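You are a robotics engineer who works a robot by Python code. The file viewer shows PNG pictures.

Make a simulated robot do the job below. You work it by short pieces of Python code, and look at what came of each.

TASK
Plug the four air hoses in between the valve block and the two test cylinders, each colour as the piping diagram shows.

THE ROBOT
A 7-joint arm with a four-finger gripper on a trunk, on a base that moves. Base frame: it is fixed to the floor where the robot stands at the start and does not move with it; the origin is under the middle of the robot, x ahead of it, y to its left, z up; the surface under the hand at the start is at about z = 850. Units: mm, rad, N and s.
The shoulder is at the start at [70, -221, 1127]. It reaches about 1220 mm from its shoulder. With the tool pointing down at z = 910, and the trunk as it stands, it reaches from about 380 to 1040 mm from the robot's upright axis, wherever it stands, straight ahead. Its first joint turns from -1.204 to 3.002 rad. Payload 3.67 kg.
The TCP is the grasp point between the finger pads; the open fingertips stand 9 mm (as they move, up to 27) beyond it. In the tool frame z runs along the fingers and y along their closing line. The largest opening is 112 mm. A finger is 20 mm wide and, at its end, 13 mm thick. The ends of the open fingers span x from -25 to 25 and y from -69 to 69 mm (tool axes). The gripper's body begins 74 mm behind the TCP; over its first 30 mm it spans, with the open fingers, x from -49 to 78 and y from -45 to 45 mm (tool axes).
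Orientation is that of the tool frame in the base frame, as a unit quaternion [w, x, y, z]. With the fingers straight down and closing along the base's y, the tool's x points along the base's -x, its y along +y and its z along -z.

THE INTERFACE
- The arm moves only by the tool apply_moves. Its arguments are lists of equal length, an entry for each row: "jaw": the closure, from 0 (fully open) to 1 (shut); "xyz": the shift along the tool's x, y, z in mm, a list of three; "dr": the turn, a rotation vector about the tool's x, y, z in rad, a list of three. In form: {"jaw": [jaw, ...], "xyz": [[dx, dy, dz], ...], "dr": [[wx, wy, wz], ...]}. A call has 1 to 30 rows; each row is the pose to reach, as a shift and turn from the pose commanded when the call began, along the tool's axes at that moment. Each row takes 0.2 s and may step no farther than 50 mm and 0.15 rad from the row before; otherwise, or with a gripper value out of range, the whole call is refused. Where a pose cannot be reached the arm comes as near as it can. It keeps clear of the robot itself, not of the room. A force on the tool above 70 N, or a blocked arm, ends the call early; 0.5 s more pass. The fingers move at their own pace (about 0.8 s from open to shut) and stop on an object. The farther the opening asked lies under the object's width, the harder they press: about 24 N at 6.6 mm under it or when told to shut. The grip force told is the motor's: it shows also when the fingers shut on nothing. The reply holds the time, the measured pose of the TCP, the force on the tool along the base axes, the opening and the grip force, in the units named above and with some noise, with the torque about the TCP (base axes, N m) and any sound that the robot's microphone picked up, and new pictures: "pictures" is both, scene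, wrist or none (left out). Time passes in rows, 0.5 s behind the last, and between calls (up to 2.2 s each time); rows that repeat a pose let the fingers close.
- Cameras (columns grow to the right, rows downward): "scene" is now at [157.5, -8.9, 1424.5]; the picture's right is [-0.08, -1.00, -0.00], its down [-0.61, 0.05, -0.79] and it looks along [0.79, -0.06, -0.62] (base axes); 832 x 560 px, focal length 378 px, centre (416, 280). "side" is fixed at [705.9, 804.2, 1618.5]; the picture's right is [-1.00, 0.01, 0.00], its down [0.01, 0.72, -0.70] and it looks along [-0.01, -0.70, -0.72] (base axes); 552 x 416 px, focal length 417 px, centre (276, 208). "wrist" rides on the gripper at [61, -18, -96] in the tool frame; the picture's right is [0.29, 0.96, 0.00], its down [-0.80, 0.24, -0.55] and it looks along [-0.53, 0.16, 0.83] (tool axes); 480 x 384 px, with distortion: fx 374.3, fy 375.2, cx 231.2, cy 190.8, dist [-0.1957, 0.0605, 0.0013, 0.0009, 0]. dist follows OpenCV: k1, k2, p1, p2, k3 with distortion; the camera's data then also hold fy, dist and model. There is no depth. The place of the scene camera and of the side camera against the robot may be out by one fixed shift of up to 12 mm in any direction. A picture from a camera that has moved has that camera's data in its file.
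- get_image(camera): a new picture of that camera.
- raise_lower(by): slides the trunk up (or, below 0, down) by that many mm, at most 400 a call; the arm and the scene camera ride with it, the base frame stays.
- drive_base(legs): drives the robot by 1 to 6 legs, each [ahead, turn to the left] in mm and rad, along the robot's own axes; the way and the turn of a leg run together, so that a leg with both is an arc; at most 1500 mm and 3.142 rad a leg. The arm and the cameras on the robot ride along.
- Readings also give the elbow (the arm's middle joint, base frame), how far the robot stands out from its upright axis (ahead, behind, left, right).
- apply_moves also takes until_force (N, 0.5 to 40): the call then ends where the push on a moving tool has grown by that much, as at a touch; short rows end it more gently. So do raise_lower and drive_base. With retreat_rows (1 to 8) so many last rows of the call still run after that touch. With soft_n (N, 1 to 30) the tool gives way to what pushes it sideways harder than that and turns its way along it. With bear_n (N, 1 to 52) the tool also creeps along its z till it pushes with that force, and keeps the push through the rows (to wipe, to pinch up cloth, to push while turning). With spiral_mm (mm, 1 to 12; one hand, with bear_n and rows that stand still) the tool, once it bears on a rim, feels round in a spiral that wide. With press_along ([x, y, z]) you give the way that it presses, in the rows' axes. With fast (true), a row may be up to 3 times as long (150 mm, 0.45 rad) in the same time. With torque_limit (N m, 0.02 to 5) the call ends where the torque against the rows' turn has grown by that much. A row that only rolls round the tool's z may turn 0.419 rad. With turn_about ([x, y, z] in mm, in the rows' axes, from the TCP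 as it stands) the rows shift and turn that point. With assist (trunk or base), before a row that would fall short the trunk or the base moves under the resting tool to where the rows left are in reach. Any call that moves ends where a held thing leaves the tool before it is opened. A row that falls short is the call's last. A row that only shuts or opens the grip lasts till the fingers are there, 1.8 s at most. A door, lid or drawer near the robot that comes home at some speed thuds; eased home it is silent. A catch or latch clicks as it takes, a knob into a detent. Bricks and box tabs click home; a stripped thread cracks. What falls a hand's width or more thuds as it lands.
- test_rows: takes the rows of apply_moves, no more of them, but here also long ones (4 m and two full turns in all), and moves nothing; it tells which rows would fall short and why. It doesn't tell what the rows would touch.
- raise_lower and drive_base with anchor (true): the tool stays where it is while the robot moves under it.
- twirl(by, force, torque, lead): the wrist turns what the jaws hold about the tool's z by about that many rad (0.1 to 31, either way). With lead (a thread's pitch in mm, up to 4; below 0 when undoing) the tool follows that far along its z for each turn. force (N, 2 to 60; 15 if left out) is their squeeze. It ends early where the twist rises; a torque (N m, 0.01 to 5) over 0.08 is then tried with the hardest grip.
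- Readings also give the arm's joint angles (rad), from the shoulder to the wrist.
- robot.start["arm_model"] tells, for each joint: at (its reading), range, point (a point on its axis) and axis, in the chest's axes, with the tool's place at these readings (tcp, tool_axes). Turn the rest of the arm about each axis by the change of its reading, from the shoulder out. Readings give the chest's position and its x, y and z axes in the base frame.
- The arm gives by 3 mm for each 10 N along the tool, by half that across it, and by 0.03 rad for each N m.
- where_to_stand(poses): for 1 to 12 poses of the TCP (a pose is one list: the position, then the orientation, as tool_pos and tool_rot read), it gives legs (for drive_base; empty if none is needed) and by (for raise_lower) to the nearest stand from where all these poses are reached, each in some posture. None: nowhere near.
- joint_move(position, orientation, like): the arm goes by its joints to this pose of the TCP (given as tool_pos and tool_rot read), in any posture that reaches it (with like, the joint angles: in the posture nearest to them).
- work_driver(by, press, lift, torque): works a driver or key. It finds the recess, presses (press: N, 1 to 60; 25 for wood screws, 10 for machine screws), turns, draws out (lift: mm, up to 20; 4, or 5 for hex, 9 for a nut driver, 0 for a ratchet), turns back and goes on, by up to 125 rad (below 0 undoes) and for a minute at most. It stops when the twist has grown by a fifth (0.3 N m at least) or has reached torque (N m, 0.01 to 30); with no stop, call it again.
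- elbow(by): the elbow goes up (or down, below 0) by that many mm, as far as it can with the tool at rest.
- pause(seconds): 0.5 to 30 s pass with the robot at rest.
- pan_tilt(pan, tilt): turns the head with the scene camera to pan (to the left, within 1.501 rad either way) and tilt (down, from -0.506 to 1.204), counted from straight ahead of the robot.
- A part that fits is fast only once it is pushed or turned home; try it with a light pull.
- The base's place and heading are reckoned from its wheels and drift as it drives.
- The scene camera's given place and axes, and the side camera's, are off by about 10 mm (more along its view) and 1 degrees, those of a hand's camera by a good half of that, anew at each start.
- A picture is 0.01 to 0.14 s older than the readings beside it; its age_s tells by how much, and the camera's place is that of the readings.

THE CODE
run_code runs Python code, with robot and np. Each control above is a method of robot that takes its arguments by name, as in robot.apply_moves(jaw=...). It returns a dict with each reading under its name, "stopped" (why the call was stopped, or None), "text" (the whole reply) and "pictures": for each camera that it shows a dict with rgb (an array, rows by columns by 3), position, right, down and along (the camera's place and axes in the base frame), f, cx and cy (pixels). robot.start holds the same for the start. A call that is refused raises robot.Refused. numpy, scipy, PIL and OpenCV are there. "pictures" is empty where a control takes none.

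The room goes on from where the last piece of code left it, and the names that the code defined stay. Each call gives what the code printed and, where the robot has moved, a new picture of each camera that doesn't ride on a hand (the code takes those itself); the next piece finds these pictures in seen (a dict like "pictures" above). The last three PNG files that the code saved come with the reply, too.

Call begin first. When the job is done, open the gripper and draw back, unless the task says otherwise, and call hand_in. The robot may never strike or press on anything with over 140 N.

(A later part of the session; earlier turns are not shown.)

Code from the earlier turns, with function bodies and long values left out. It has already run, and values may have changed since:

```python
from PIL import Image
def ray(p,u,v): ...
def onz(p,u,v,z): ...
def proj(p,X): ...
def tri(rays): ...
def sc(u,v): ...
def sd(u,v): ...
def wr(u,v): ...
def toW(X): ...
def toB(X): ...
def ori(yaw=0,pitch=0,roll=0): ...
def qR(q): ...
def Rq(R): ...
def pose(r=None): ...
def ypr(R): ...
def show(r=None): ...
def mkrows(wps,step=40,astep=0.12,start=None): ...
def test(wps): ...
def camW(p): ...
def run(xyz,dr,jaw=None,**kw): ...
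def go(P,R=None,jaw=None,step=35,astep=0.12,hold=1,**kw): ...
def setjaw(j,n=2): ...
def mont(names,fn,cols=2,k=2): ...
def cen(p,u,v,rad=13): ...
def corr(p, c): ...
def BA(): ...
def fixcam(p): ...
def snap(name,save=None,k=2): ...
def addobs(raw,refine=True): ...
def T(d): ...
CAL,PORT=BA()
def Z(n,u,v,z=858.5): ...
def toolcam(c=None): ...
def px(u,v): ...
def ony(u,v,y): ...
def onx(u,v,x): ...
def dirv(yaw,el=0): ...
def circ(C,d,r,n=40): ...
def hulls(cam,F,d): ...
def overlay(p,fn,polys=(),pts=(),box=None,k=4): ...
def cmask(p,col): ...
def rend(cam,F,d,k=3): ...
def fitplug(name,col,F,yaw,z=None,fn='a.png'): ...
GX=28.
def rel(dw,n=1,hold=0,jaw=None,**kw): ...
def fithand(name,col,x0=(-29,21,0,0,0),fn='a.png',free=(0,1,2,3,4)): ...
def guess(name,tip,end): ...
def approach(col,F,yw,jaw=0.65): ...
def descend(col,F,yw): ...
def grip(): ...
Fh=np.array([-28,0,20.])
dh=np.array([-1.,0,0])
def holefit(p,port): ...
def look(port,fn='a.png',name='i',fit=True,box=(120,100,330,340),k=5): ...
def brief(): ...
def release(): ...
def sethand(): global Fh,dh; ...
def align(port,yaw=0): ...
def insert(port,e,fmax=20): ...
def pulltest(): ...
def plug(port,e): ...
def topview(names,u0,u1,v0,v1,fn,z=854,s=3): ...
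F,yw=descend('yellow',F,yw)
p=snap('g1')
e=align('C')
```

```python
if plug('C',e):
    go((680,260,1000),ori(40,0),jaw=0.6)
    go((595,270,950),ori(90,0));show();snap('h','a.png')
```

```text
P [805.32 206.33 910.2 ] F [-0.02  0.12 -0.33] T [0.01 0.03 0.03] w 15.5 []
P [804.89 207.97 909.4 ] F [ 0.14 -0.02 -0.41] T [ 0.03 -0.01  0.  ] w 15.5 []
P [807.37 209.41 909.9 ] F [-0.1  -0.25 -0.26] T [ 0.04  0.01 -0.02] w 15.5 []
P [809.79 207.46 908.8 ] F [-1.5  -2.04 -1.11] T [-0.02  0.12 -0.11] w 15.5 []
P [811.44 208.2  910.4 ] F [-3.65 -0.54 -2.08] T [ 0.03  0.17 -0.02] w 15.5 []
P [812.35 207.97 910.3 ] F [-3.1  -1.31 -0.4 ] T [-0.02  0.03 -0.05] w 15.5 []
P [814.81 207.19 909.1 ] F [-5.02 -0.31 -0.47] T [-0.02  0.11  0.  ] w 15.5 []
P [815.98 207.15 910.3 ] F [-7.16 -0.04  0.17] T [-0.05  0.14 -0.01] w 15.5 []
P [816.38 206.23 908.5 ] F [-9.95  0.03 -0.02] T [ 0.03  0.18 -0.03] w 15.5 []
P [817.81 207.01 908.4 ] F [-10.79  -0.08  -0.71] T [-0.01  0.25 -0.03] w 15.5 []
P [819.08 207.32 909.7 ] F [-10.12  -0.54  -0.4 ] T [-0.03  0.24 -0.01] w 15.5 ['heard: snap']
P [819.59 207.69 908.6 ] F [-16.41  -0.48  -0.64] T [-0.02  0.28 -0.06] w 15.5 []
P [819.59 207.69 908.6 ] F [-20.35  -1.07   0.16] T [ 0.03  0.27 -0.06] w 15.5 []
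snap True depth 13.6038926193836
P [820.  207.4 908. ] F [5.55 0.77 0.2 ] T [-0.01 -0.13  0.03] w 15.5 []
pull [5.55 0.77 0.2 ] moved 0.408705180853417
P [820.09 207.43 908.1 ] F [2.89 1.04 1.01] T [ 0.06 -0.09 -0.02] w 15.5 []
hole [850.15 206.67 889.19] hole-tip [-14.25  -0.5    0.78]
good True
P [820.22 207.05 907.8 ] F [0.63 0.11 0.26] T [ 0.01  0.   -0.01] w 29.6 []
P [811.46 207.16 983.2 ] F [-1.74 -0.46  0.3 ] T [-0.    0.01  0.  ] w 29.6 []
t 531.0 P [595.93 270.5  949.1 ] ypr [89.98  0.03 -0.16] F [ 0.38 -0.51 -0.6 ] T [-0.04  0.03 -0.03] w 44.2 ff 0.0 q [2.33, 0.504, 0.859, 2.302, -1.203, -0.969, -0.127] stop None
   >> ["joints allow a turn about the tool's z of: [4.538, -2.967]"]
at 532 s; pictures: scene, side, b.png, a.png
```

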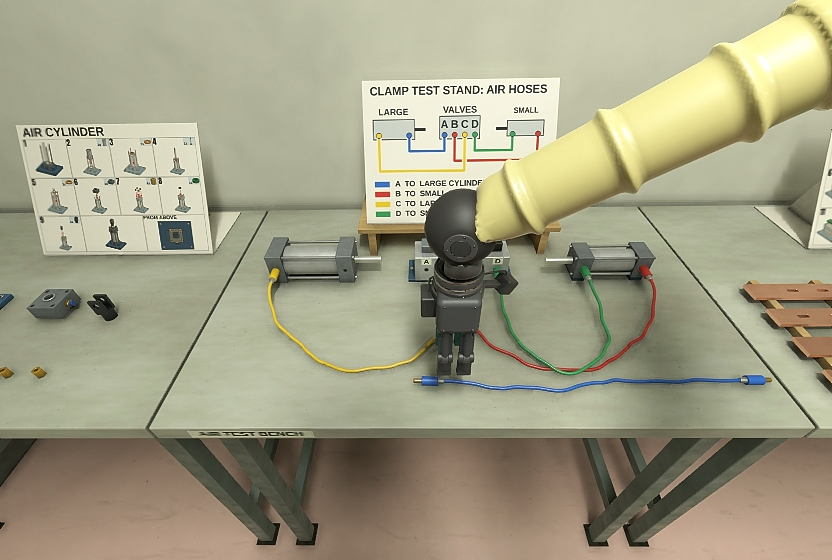

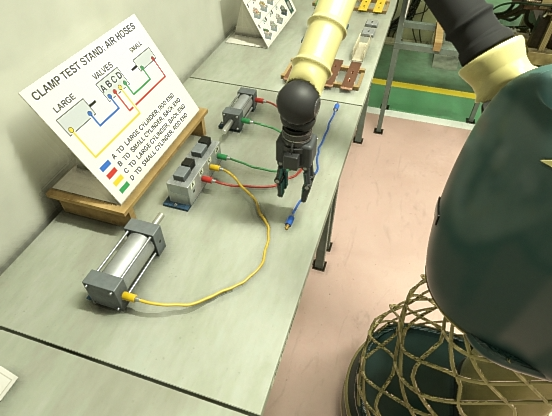

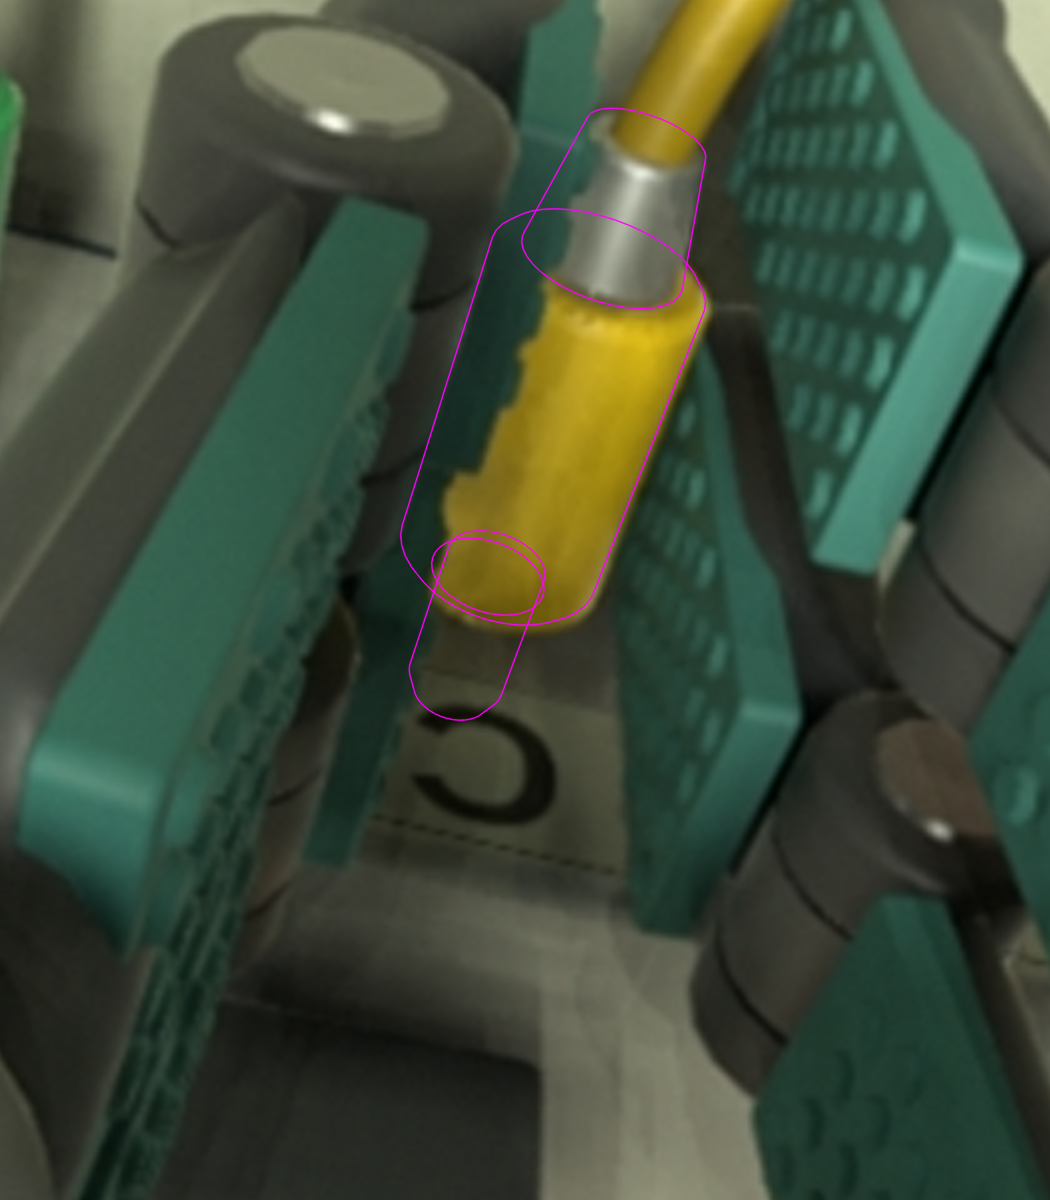

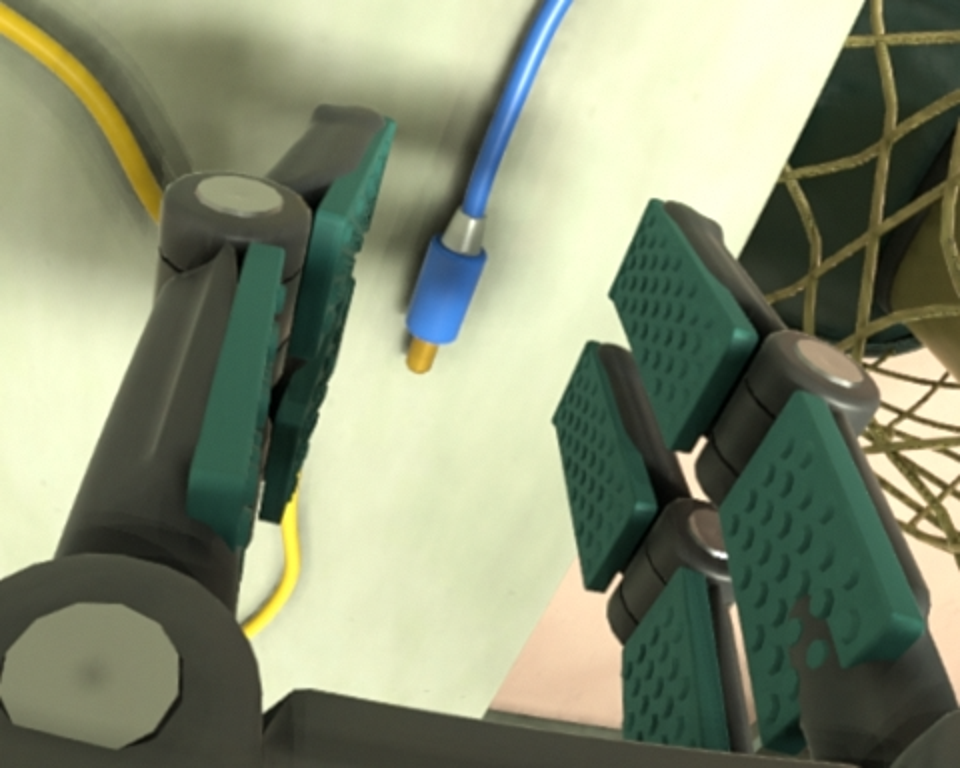

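```python
F,yw=guess('h',(416,374),(476,212));F,yw=fitplug('h','blue',F,yw)
F,yw=approach('blue',F,yw)
F,yw=descend('blue',F,yw)
print('z',pose()[0][2])
sethand();grip()
rel((0,0,22),n=2,hold=1)
go((580,480,900),ori(90,0),step=12,until_force=5);show()
go((600,660,915),ori(85,0),step=12,until_force=5);show()
p=snap('g1');overlay(p,'b.png',hulls(toolcam(),Fh,dh).values(),k=5,box=(120,100,330,340));
```

```text
len 54.40659902739335
fit h [596.12 319.04 858.5 ] 88.22184933204288 in tool [-48.56   0.07  90.59]
fit h [595.78 319.49 858.5 ] 88.88850461863541 in tool [-27.67   0.14  41.84]
t 536.8 P [595.47 290.43 876.5 ] ypr [88.67  0.39  0.15] F [ 0.47 -0.16  2.1 ] T [-0.06 -0.01  0.  ] w 39.5 ff 0.0 q [2.231, 0.408, 0.799, 2.288, -1.332, -0.852, 0.002] stop stopped in row 12: the force on the tool changed by as much as was asked; the commanded pose now lies on the row's line, as far along as the tool got
   >> ["joints allow a turn about the tool's z of: [4.189, -2.967]", "stopped in row 12: the force on the tool changed by as much as was asked; the commanded pose now lies on the row's line, as far along as the tool got"]
fit h2 [595.79 319.45 857.1 ] 88.40714012368389 in tool [-28.72  -0.21  20.23]
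z 877.1
t 539.7 P [594.85 292.33 877.7 ] ypr [88.58  0.56 -0.4 ] F [ 0.76 -0.07 -0.4 ] T [0.06 0.03 0.02] w 15.9 ff 23.9 q [2.234, 0.405, 0.798, 2.292, -1.34, -0.846, 0.012] stop None
   >> ['mean force: [-0.03, -0.05, 0.31]', "joints allow a turn about the tool's z of: [4.189, -2.967]"]
t 549.2 P [577.86 480.03 899.  ] ypr [89.98 -0.08  0.48] F [ 0.06  0.13 -0.1 ] T [ 0.   -0.01  0.04] w 15.9 ff 23.7 q [2.182, 0.072, 1.011, 2.079, -1.162, -0.894, 0.11] stop None
   >> ["joints allow a turn about the tool's z of: [2.443, -3.142]"]
t 557.0 P [598.52 659.55 914.6 ] ypr [85.53 -0.35  0.1 ] F [0.89 0.81 0.3 ] T [ 0.01 -0.04  0.  ] w 15.9 ff 24.3 q [2.114, -0.208, 1.124, 1.698, -1.021, -1.023, 0.129] stop None
   >> ["joints allow a turn about the tool's z of: [1.222, -3.142]"]
at 558 s; pictures: scene, side, a.png, b.png
```

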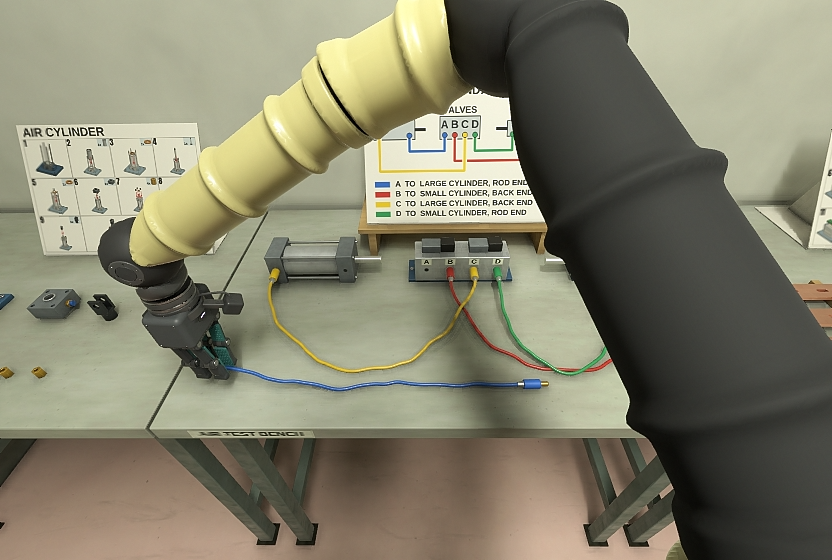

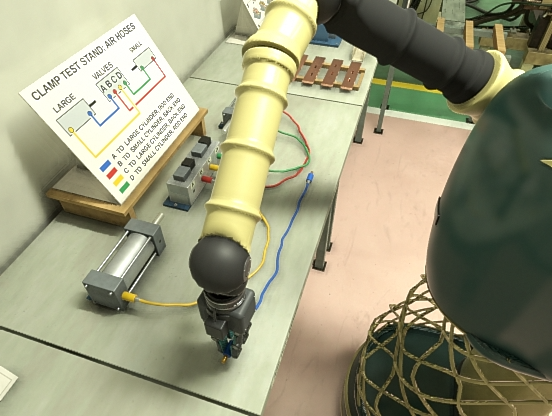

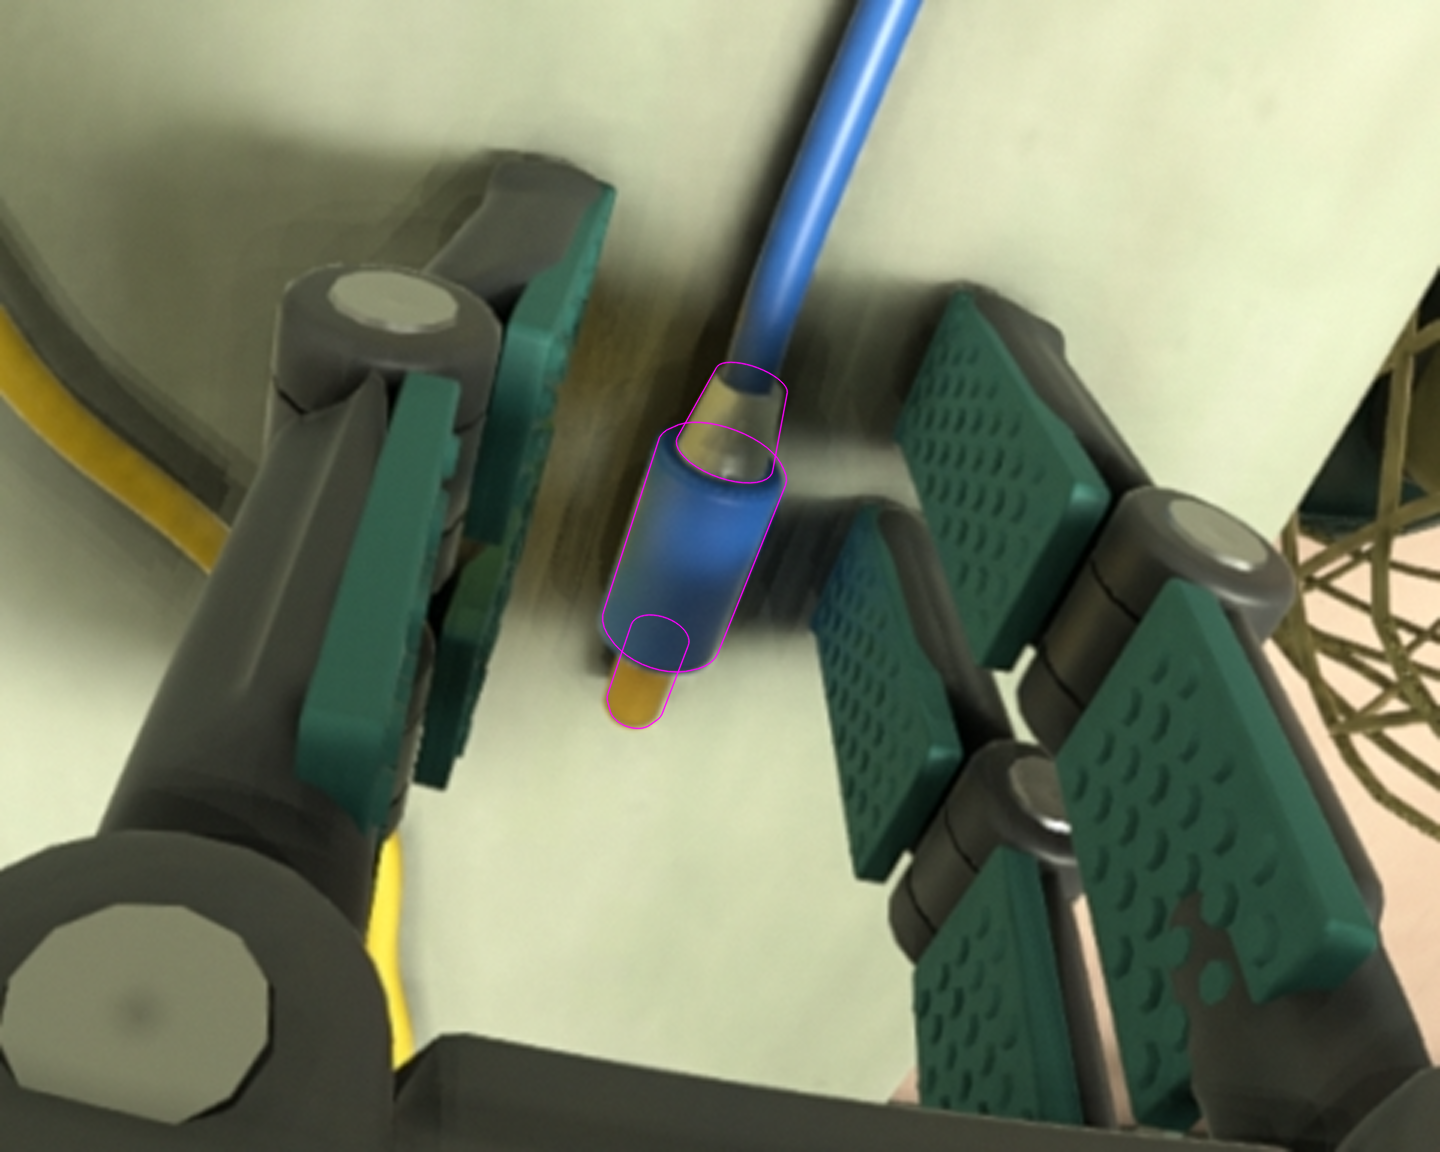

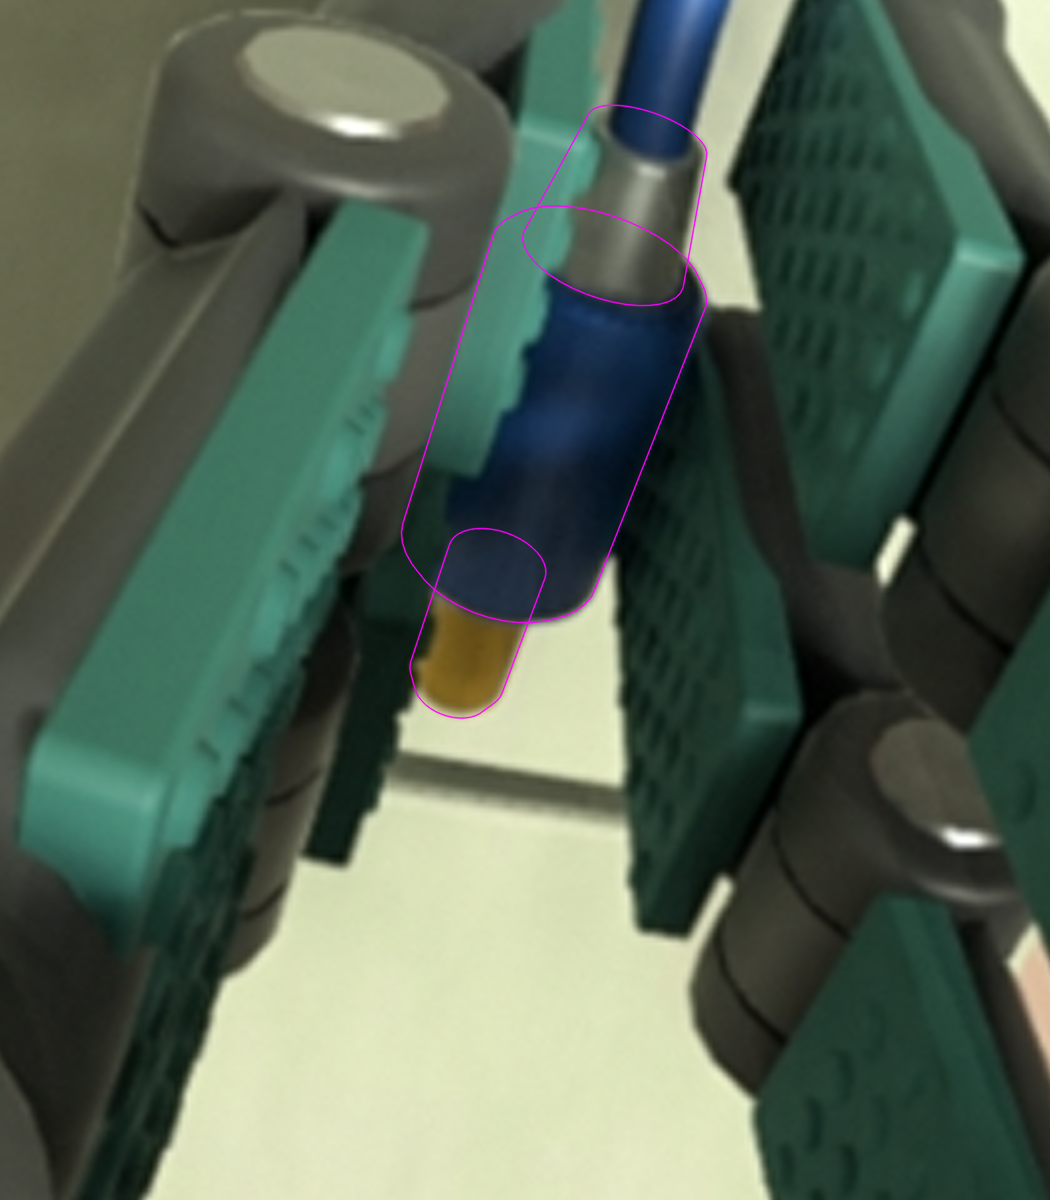

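```python
go((640,645,960),ori(70,0),step=12,astep=0.07)
go((735,570,955),ori(35,0),step=12,astep=0.07)
go((780,490,935),ori(5,0),step=12,astep=0.07)
e=align('Lr')
```

```text
t 565.7 P [785.51 481.84 910.1 ] ypr [-0.1   0.05 -0.34] F [ 0.16  0.79 -0.2 ] T [-0.04  0.02 -0.01] w 15.9 ff 23.4 q [2.211, -0.042, 0.763, 1.635, -0.77, -0.887, 1.096] stop None
   >> ["joints allow a turn about the tool's z of: [1.571, -4.363]"]
hole [849.18 482.5  891.68] hole-tip [20.11  0.55  0.76]
hole [849.18 482.03 890.68] hole-tip [12.8  -0.08  0.06]
at 570 s; pictures: scene, side, b.png, a.png
```

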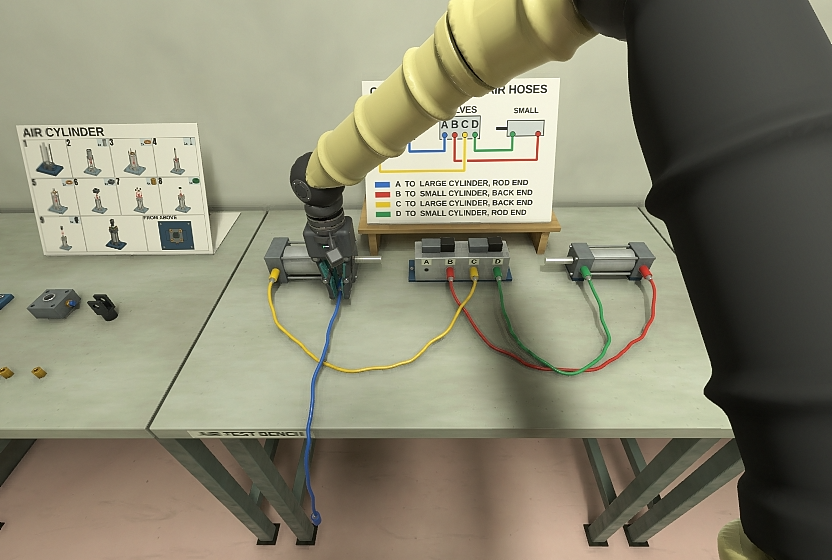

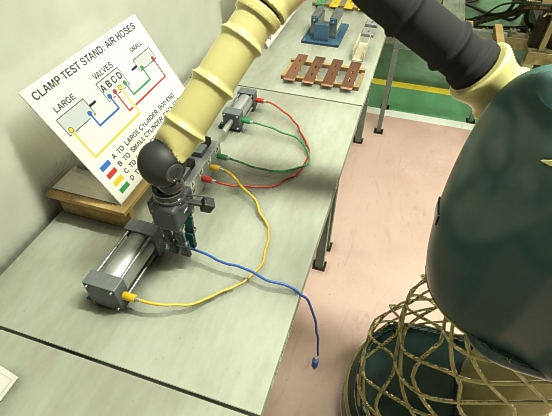

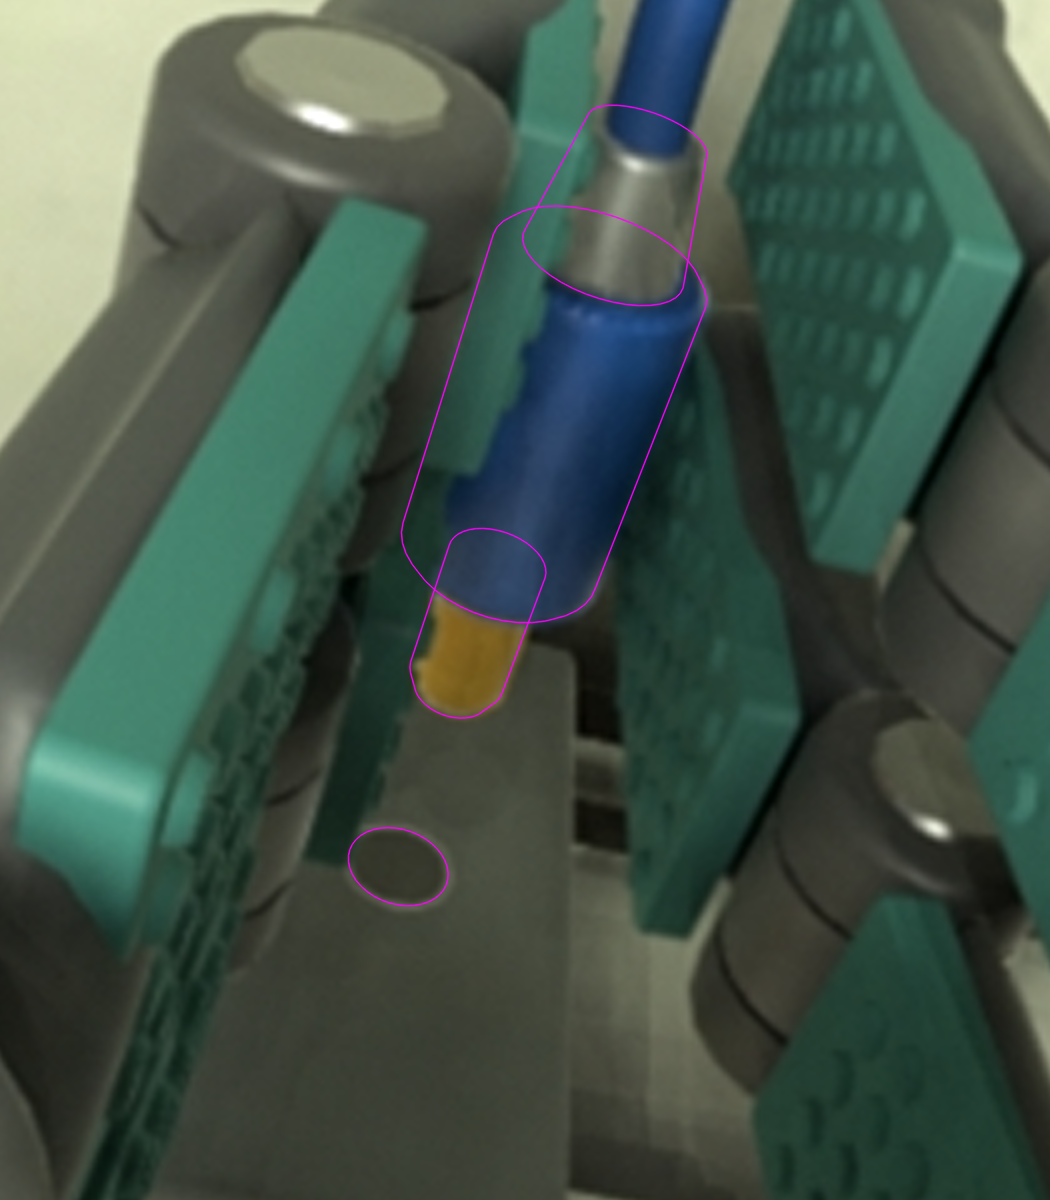

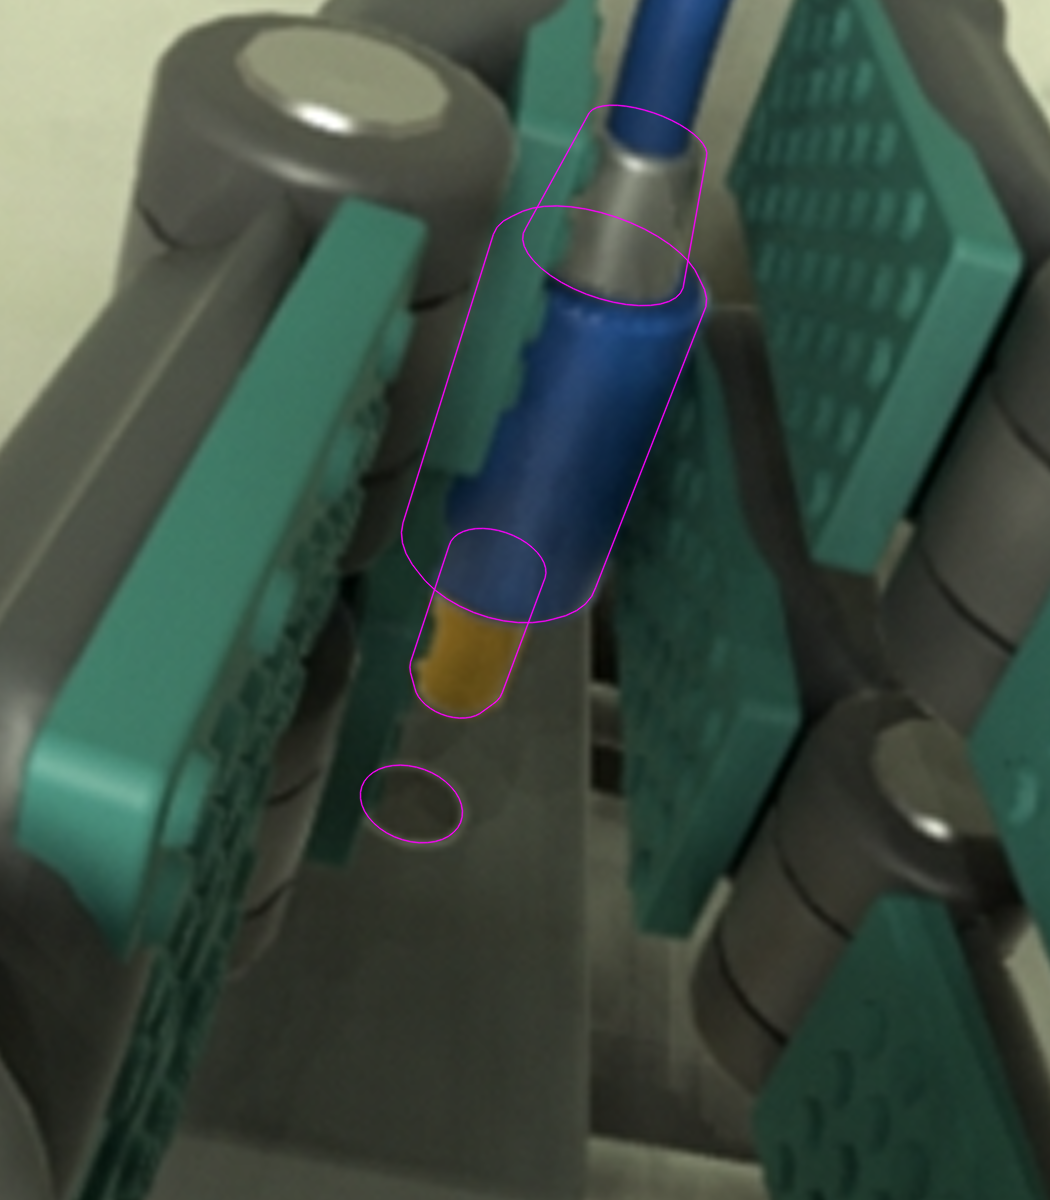

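```python
if plug('Lr',e):
    go((640,485,1000),ori(0,0),jaw=0.3);snap('h0')
    go((520,485,980),ori(0,0));show();snap('h')
    topview(['h'],470,720,380,580,'a.png')
```

```text
P [800.98 482.12 911.9 ] F [-0.27  0.07 -0.67] T [-0.01  0.03 -0.03] w 15.9 []
P [805.13 482.62 911.7 ] F [-0.1  -0.14 -0.59] T [ 0.   -0.01 -0.01] w 15.9 []
P [805.5  482.12 911.1 ] F [-0.5  -0.21 -0.35] T [-0.03 -0.01 -0.04] w 15.9 []
P [808.03 482.09 911.5 ] F [-0.86  0.17 -0.68] T [0.04 0.05 0.01] w 15.9 []
P [810.59 482.29 910.6 ] F [-2.25  0.7  -2.86] T [0.03 0.16 0.04] w 15.9 []
P [811.29 482.1  910.4 ] F [-3.35  0.43 -2.46] T [-0.    0.18  0.  ] w 15.9 []
P [813.82 482.71 910.1 ] F [-3.99  0.27 -0.64] T [0.   0.09 0.03] w 15.9 []
P [816.61 482.88 909.  ] F [-5.08 -0.03 -0.85] T [-0.01  0.16  0.02] w 15.9 []
P [816.39 482.91 910.  ] F [-7.82 -0.17 -0.86] T [-0.05  0.17 -0.02] w 15.9 []
P [818.37 481.98 910.5 ] F [-10.87  -0.67  -0.54] T [-0.02  0.19 -0.03] w 15.9 []
P [819.55 482.88 909.3 ] F [-10.4    0.04  -0.49] T [ 0.01  0.18 -0.02] w 15.9 []
P [820.62 482.5  908.7 ] F [-10.75   0.07  -0.02] T [-0.03  0.18 -0.04] w 15.9 ['heard: snap']
P [822.1  482.13 909.5 ] F [-14.89  -0.78   0.61] T [0.01 0.24 0.  ] w 15.9 []
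P [822.2  482.17 909.5 ] F [-18.57  -1.38   0.49] T [-0.01  0.26 -0.01] w 15.9 []
P [822.61 482.19 909.4 ] F [-23.94  -2.1    0.49] T [-0.03  0.42 -0.06] w 15.9 []
snap True depth 17.34236096570146
P [822.42 482.45 909.9 ] F [ 5.77  1.16 -2.21] T [ 0.01 -0.06  0.01] w 15.9 []
pull [ 5.77  1.16 -2.21] moved -0.1876175271354441
P [822.42 482.45 909.9 ] F [ 3.17  0.57 -1.42] T [ 0.03 -0.04  0.02] w 15.9 []
hole [849.18 482.18 889.99] hole-tip [-17.2    0.2   -0.01]
good True
P [821.17 480.47 909.8 ] F [ 0.73  0.11 -0.47] T [ 0.03 -0.04 -0.02] w 29.5 []
P [812.44 483.1  985.7 ] F [-0.61 -0.72  0.5 ] T [-0.02 -0.01 -0.03] w 29.5 []
t 605.9 P [517.81 484.96 980.  ] ypr [ 0.01 -0.21 -0.15] F [ 0.95 -0.32 -0.4 ] T [-0.02 -0.01  0.01] w 78.5 ff 0.0 q [2.567, -0.054, 0.941, 2.161, -0.686, -0.707, 1.429] stop None
   >> ["joints allow a turn about the tool's z of: [1.396, -4.887]"]
at 606 s; pictures: scene, side, b.png, a.png
```

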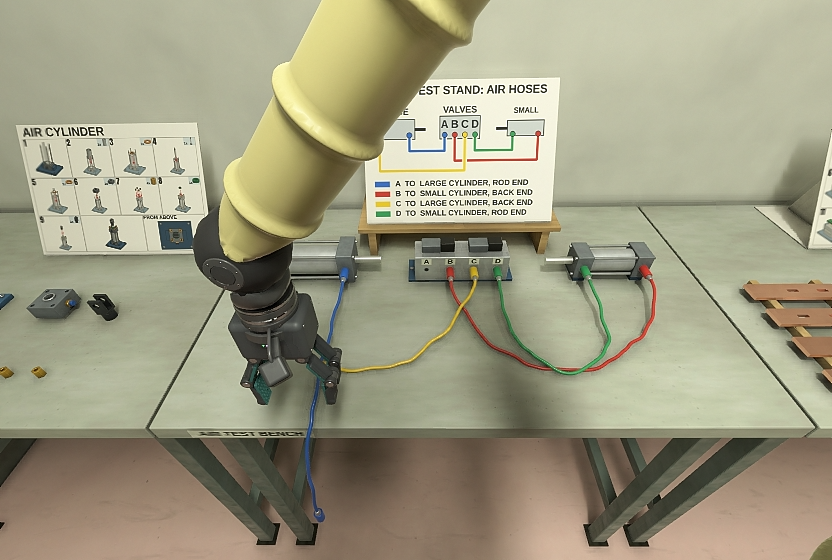

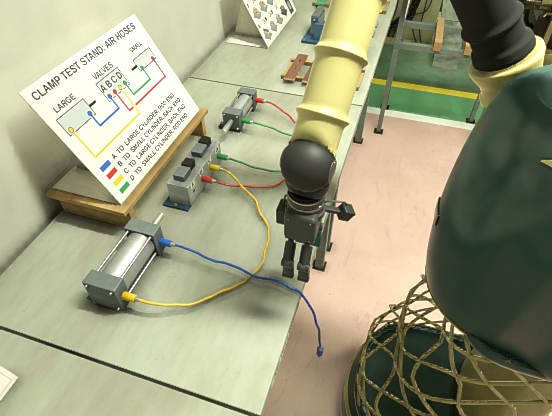

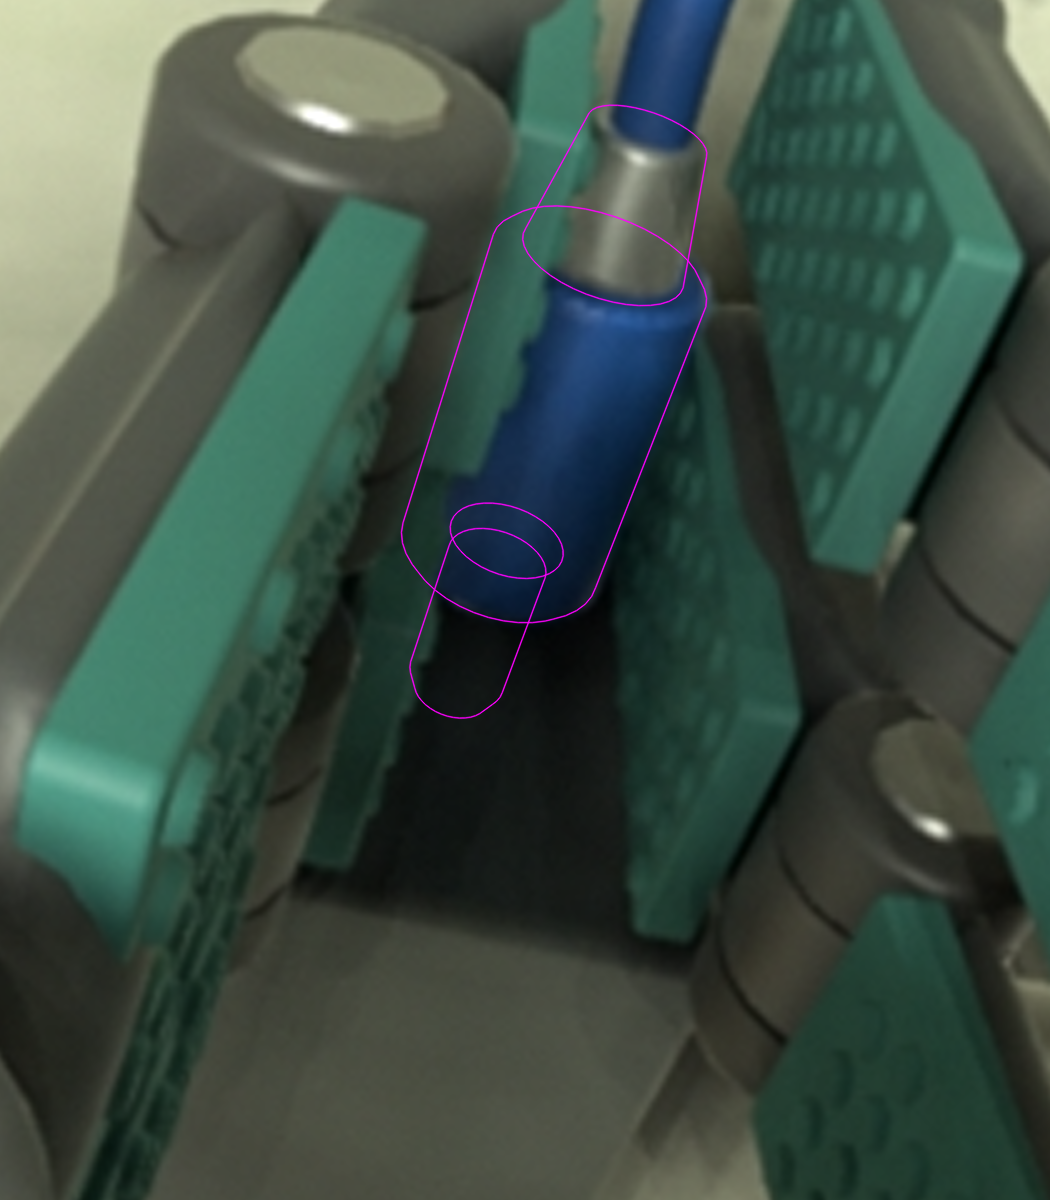

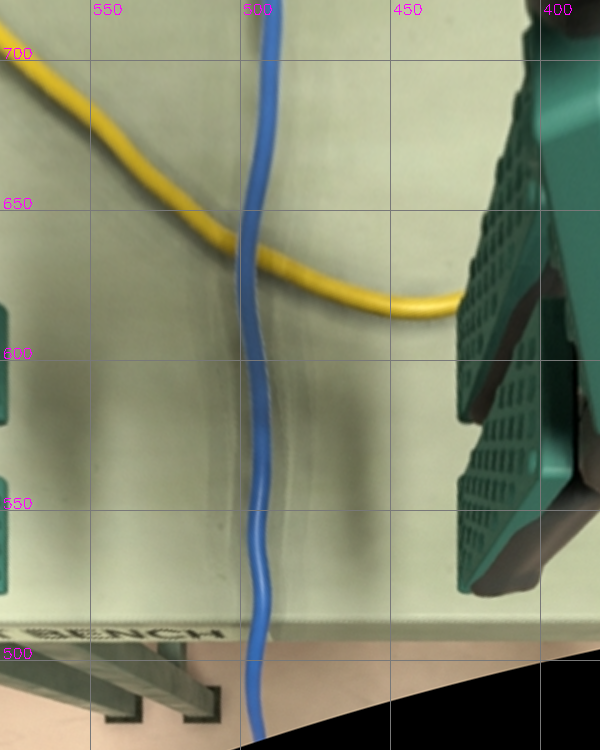

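```python
Sc=camW(seen['scene']);Sd=camW(seen['side'])
# offset of the fixed cameras, from the blue plug in Lr
ref=tri([ray(Sc,344,273),ray(Sd,166,242)]);print(ref,PORT['Lr']-[14,0,0])
print(tri([ray(Sc,319,514),ray(Sd,320,351)]))
Image.fromarray(seen['side']['rgb']).crop((220,230,380,390)).resize((800,800),Image.BICUBIC).save('b.png')
go((545,491,920),ori(0,0),jaw=0.65);snap('h2');show()
rel((0,0,-32),n=6)
rel((0,0,-14),n=14,until_force=3);show()
snap('h');mont(['h2','h'],'a.png')
```

```text
(array([843.5 , 478.4 , 876.35]), [6.2755046787581135, 6.275504678758202]) [835.18 482.18 889.99]
(array([455.91, 502.56, 624.13]), [5.153541660122641, 5.1535416601224435])
t 607.8 P [545.13 491.82 920.  ] ypr [-0.1   0.19  0.26] F [0.64 0.63 1.  ] T [-0.03 -0.04  0.02] w 38.9 ff 0.1 q [2.491, -0.131, 0.859, 2.124, -0.752, -0.607, 1.445] stop None
   >> ['mean force: [0.04, 0.17, -0.01]']
t 612.6 P [547.71 490.02 876.8 ] ypr [-0.1   0.1   0.13] F [0.57 0.18 0.8 ] T [0.01 0.   0.03] w 38.9 ff 0.0 q [2.457, -0.199, 0.803, 2.122, -0.773, -0.52, 1.461] stop stopped in row 14: the force on the tool changed by as much as was asked; the commanded pose now lies on the row's line, as far along as the tool got
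   >> ["joints allow a turn about the tool's z of: [0.175, -4.887]", "stopped in row 14: the force on the tool changed by as much as was asked; the commanded pose now lies on the row's line, as far along as the tool got"]
at 613 s; pictures: scene, side, b.png, a.png
```

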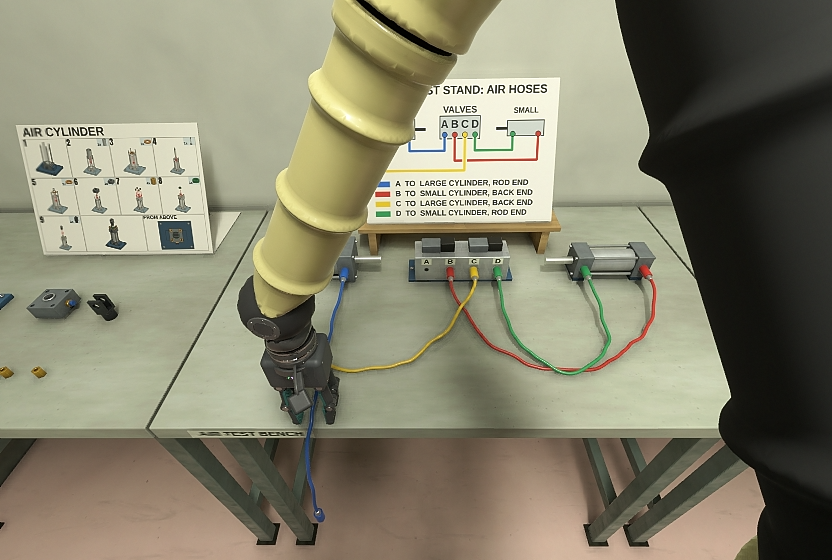

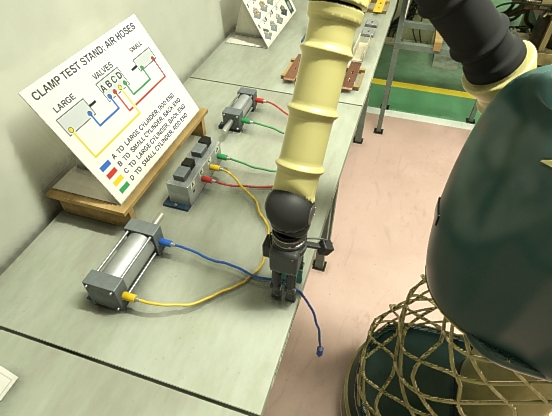

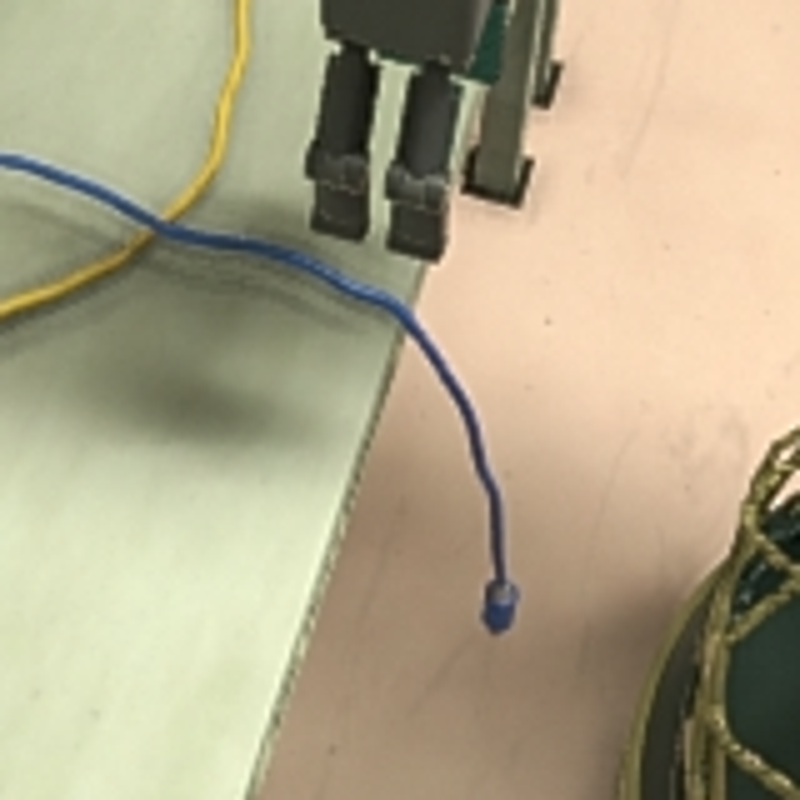

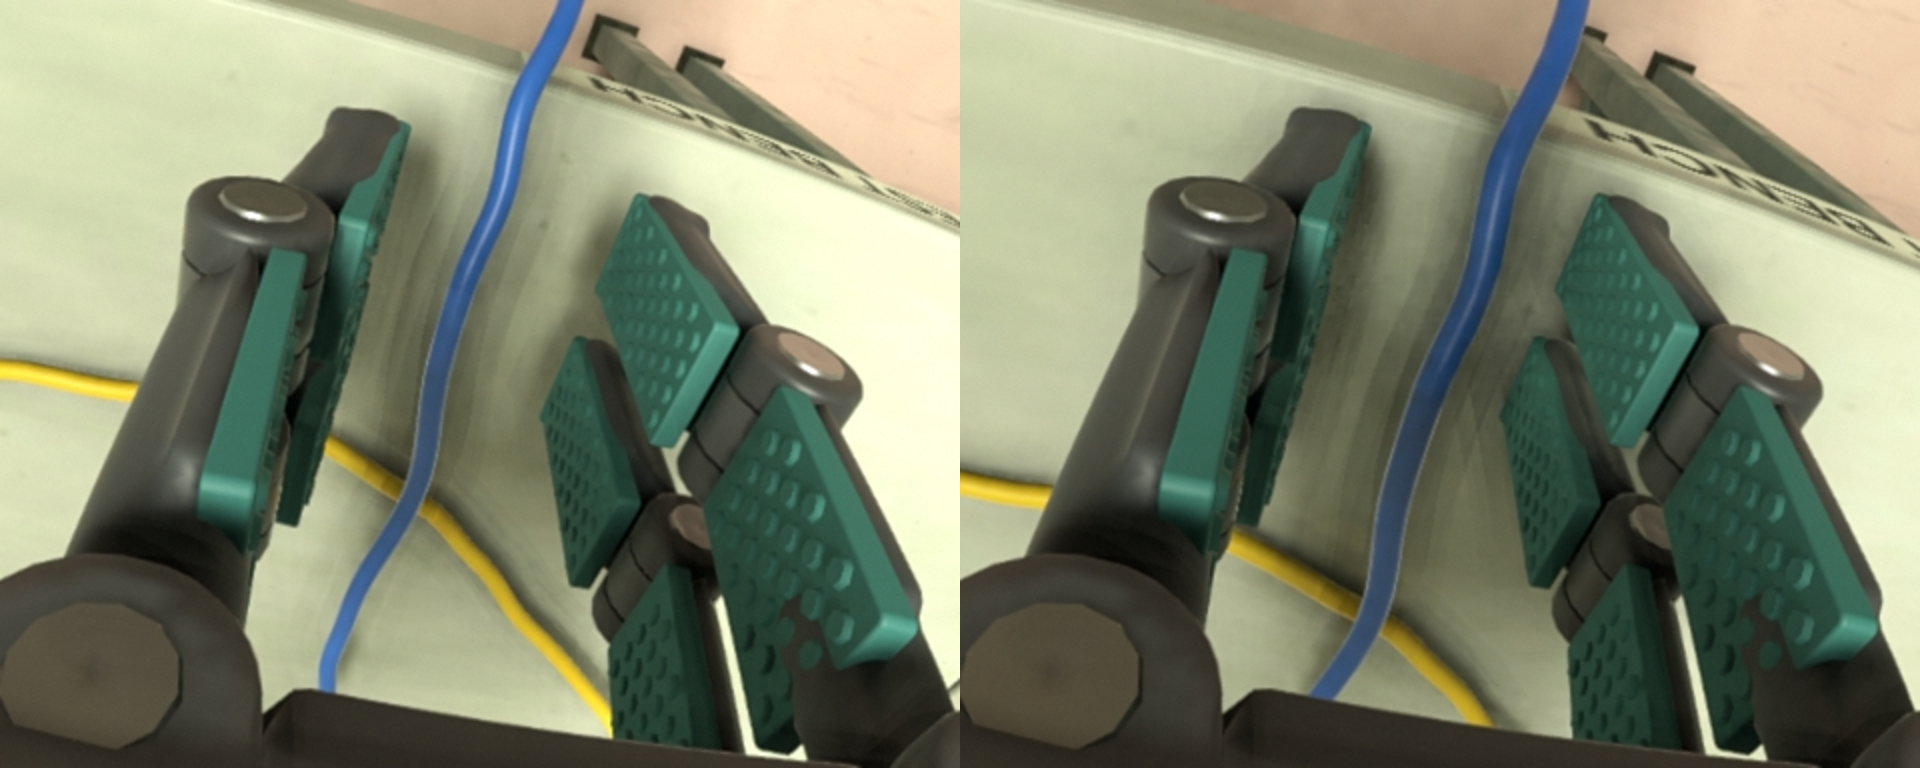

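```python
rel((0,0,1),n=1)
setjaw(0.975,4);show()
for P,y in [((565,488,935),5),((620,470,1000),25),((680,440,1045),50)]:
    r=go(P,ori(y,0),step=10,astep=0.06,until_force=4);brief()
    if r['stopped']: break
snap('g','a.png');
```

```text
t 615.0 P [545.32 491.56 877.8 ] ypr [-0.1   0.08  0.24] F [ 0.5  -0.26  0.2 ] T [0.04 0.05 0.03] w 5.9 ff 9.9 q [2.459, -0.197, 0.803, 2.124, -0.771, -0.518, 1.459] stop None
   >> ['mean force: [0.18, -0.18, 0.28]', "joints allow a turn about the tool's z of: [0.349, -4.887]"]
P [564.91 486.24 935.3 ] F [-1.02 -0.43 -0.1 ] T [0.01 0.   0.03] w 5.9 []
P [621.19 469.9  999.6 ] F [-1.14  0.26 -1.  ] T [0.02 0.01 0.03] w 5.9 []
P [ 679.78  441.9  1044.9 ] F [-0.44 -0.25  0.9 ] T [0.02 0.03 0.01] w 5.9 []
at 627 s; pictures: scene, side, a.png
```

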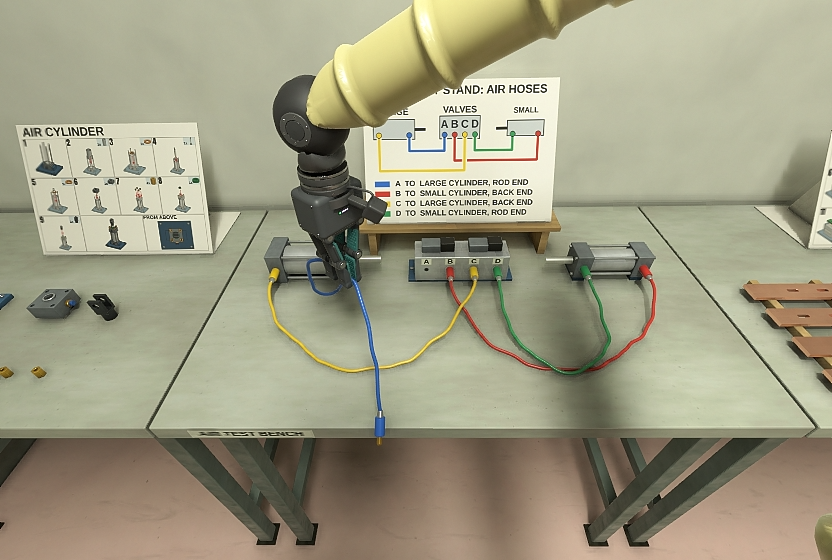

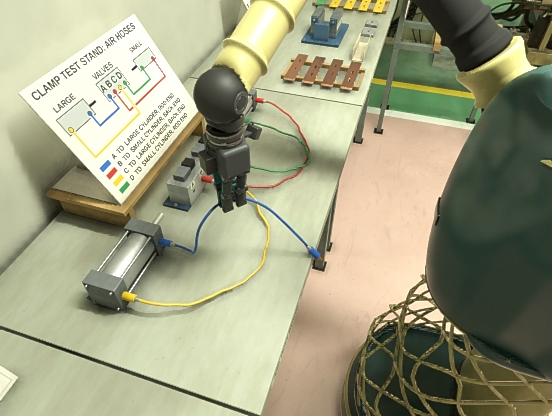

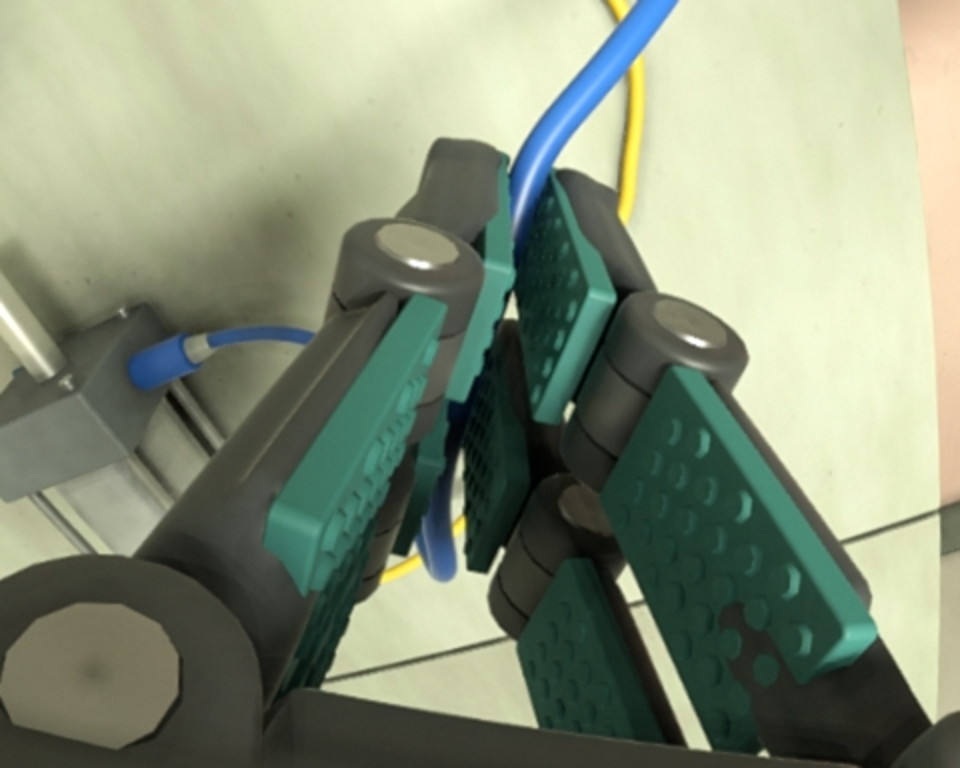

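```python
def tri2(a,b,pics=None):
    pics=pics or seen
    X,e_=tri([ray(camW(pics['scene']),*a),ray(camW(pics['side']),*b)]);return X+[-3,4,13],e_
print(tri2((380,426),(314,252)),tri2((379,444),(322,258)))
for P,y in [((690,425,1055),75),((685,400,1050),95)]:
    r=go(P,ori(y,0),step=8,astep=0.05,until_force=4);brief()
    if r['stopped']: break
robot.pause(seconds=2);
```

```text
(array([513.83, 383.54, 859.92]), [5.590407328066129, 5.590407328066149]) (array([492.69, 384.24, 845.59]), [6.326050551470954, 6.326050551471118])
P [ 688.8  423.8 1055.7] F [-0.25 -0.19 -0.1 ] T [-0.03  0.01 -0.01] w 5.9 []
P [ 687.05  400.   1049.8 ] F [-0.03  0.1   0.2 ] T [-0.01 -0.    0.  ] w 5.9 []
at 634 s; pictures: scene, side
```

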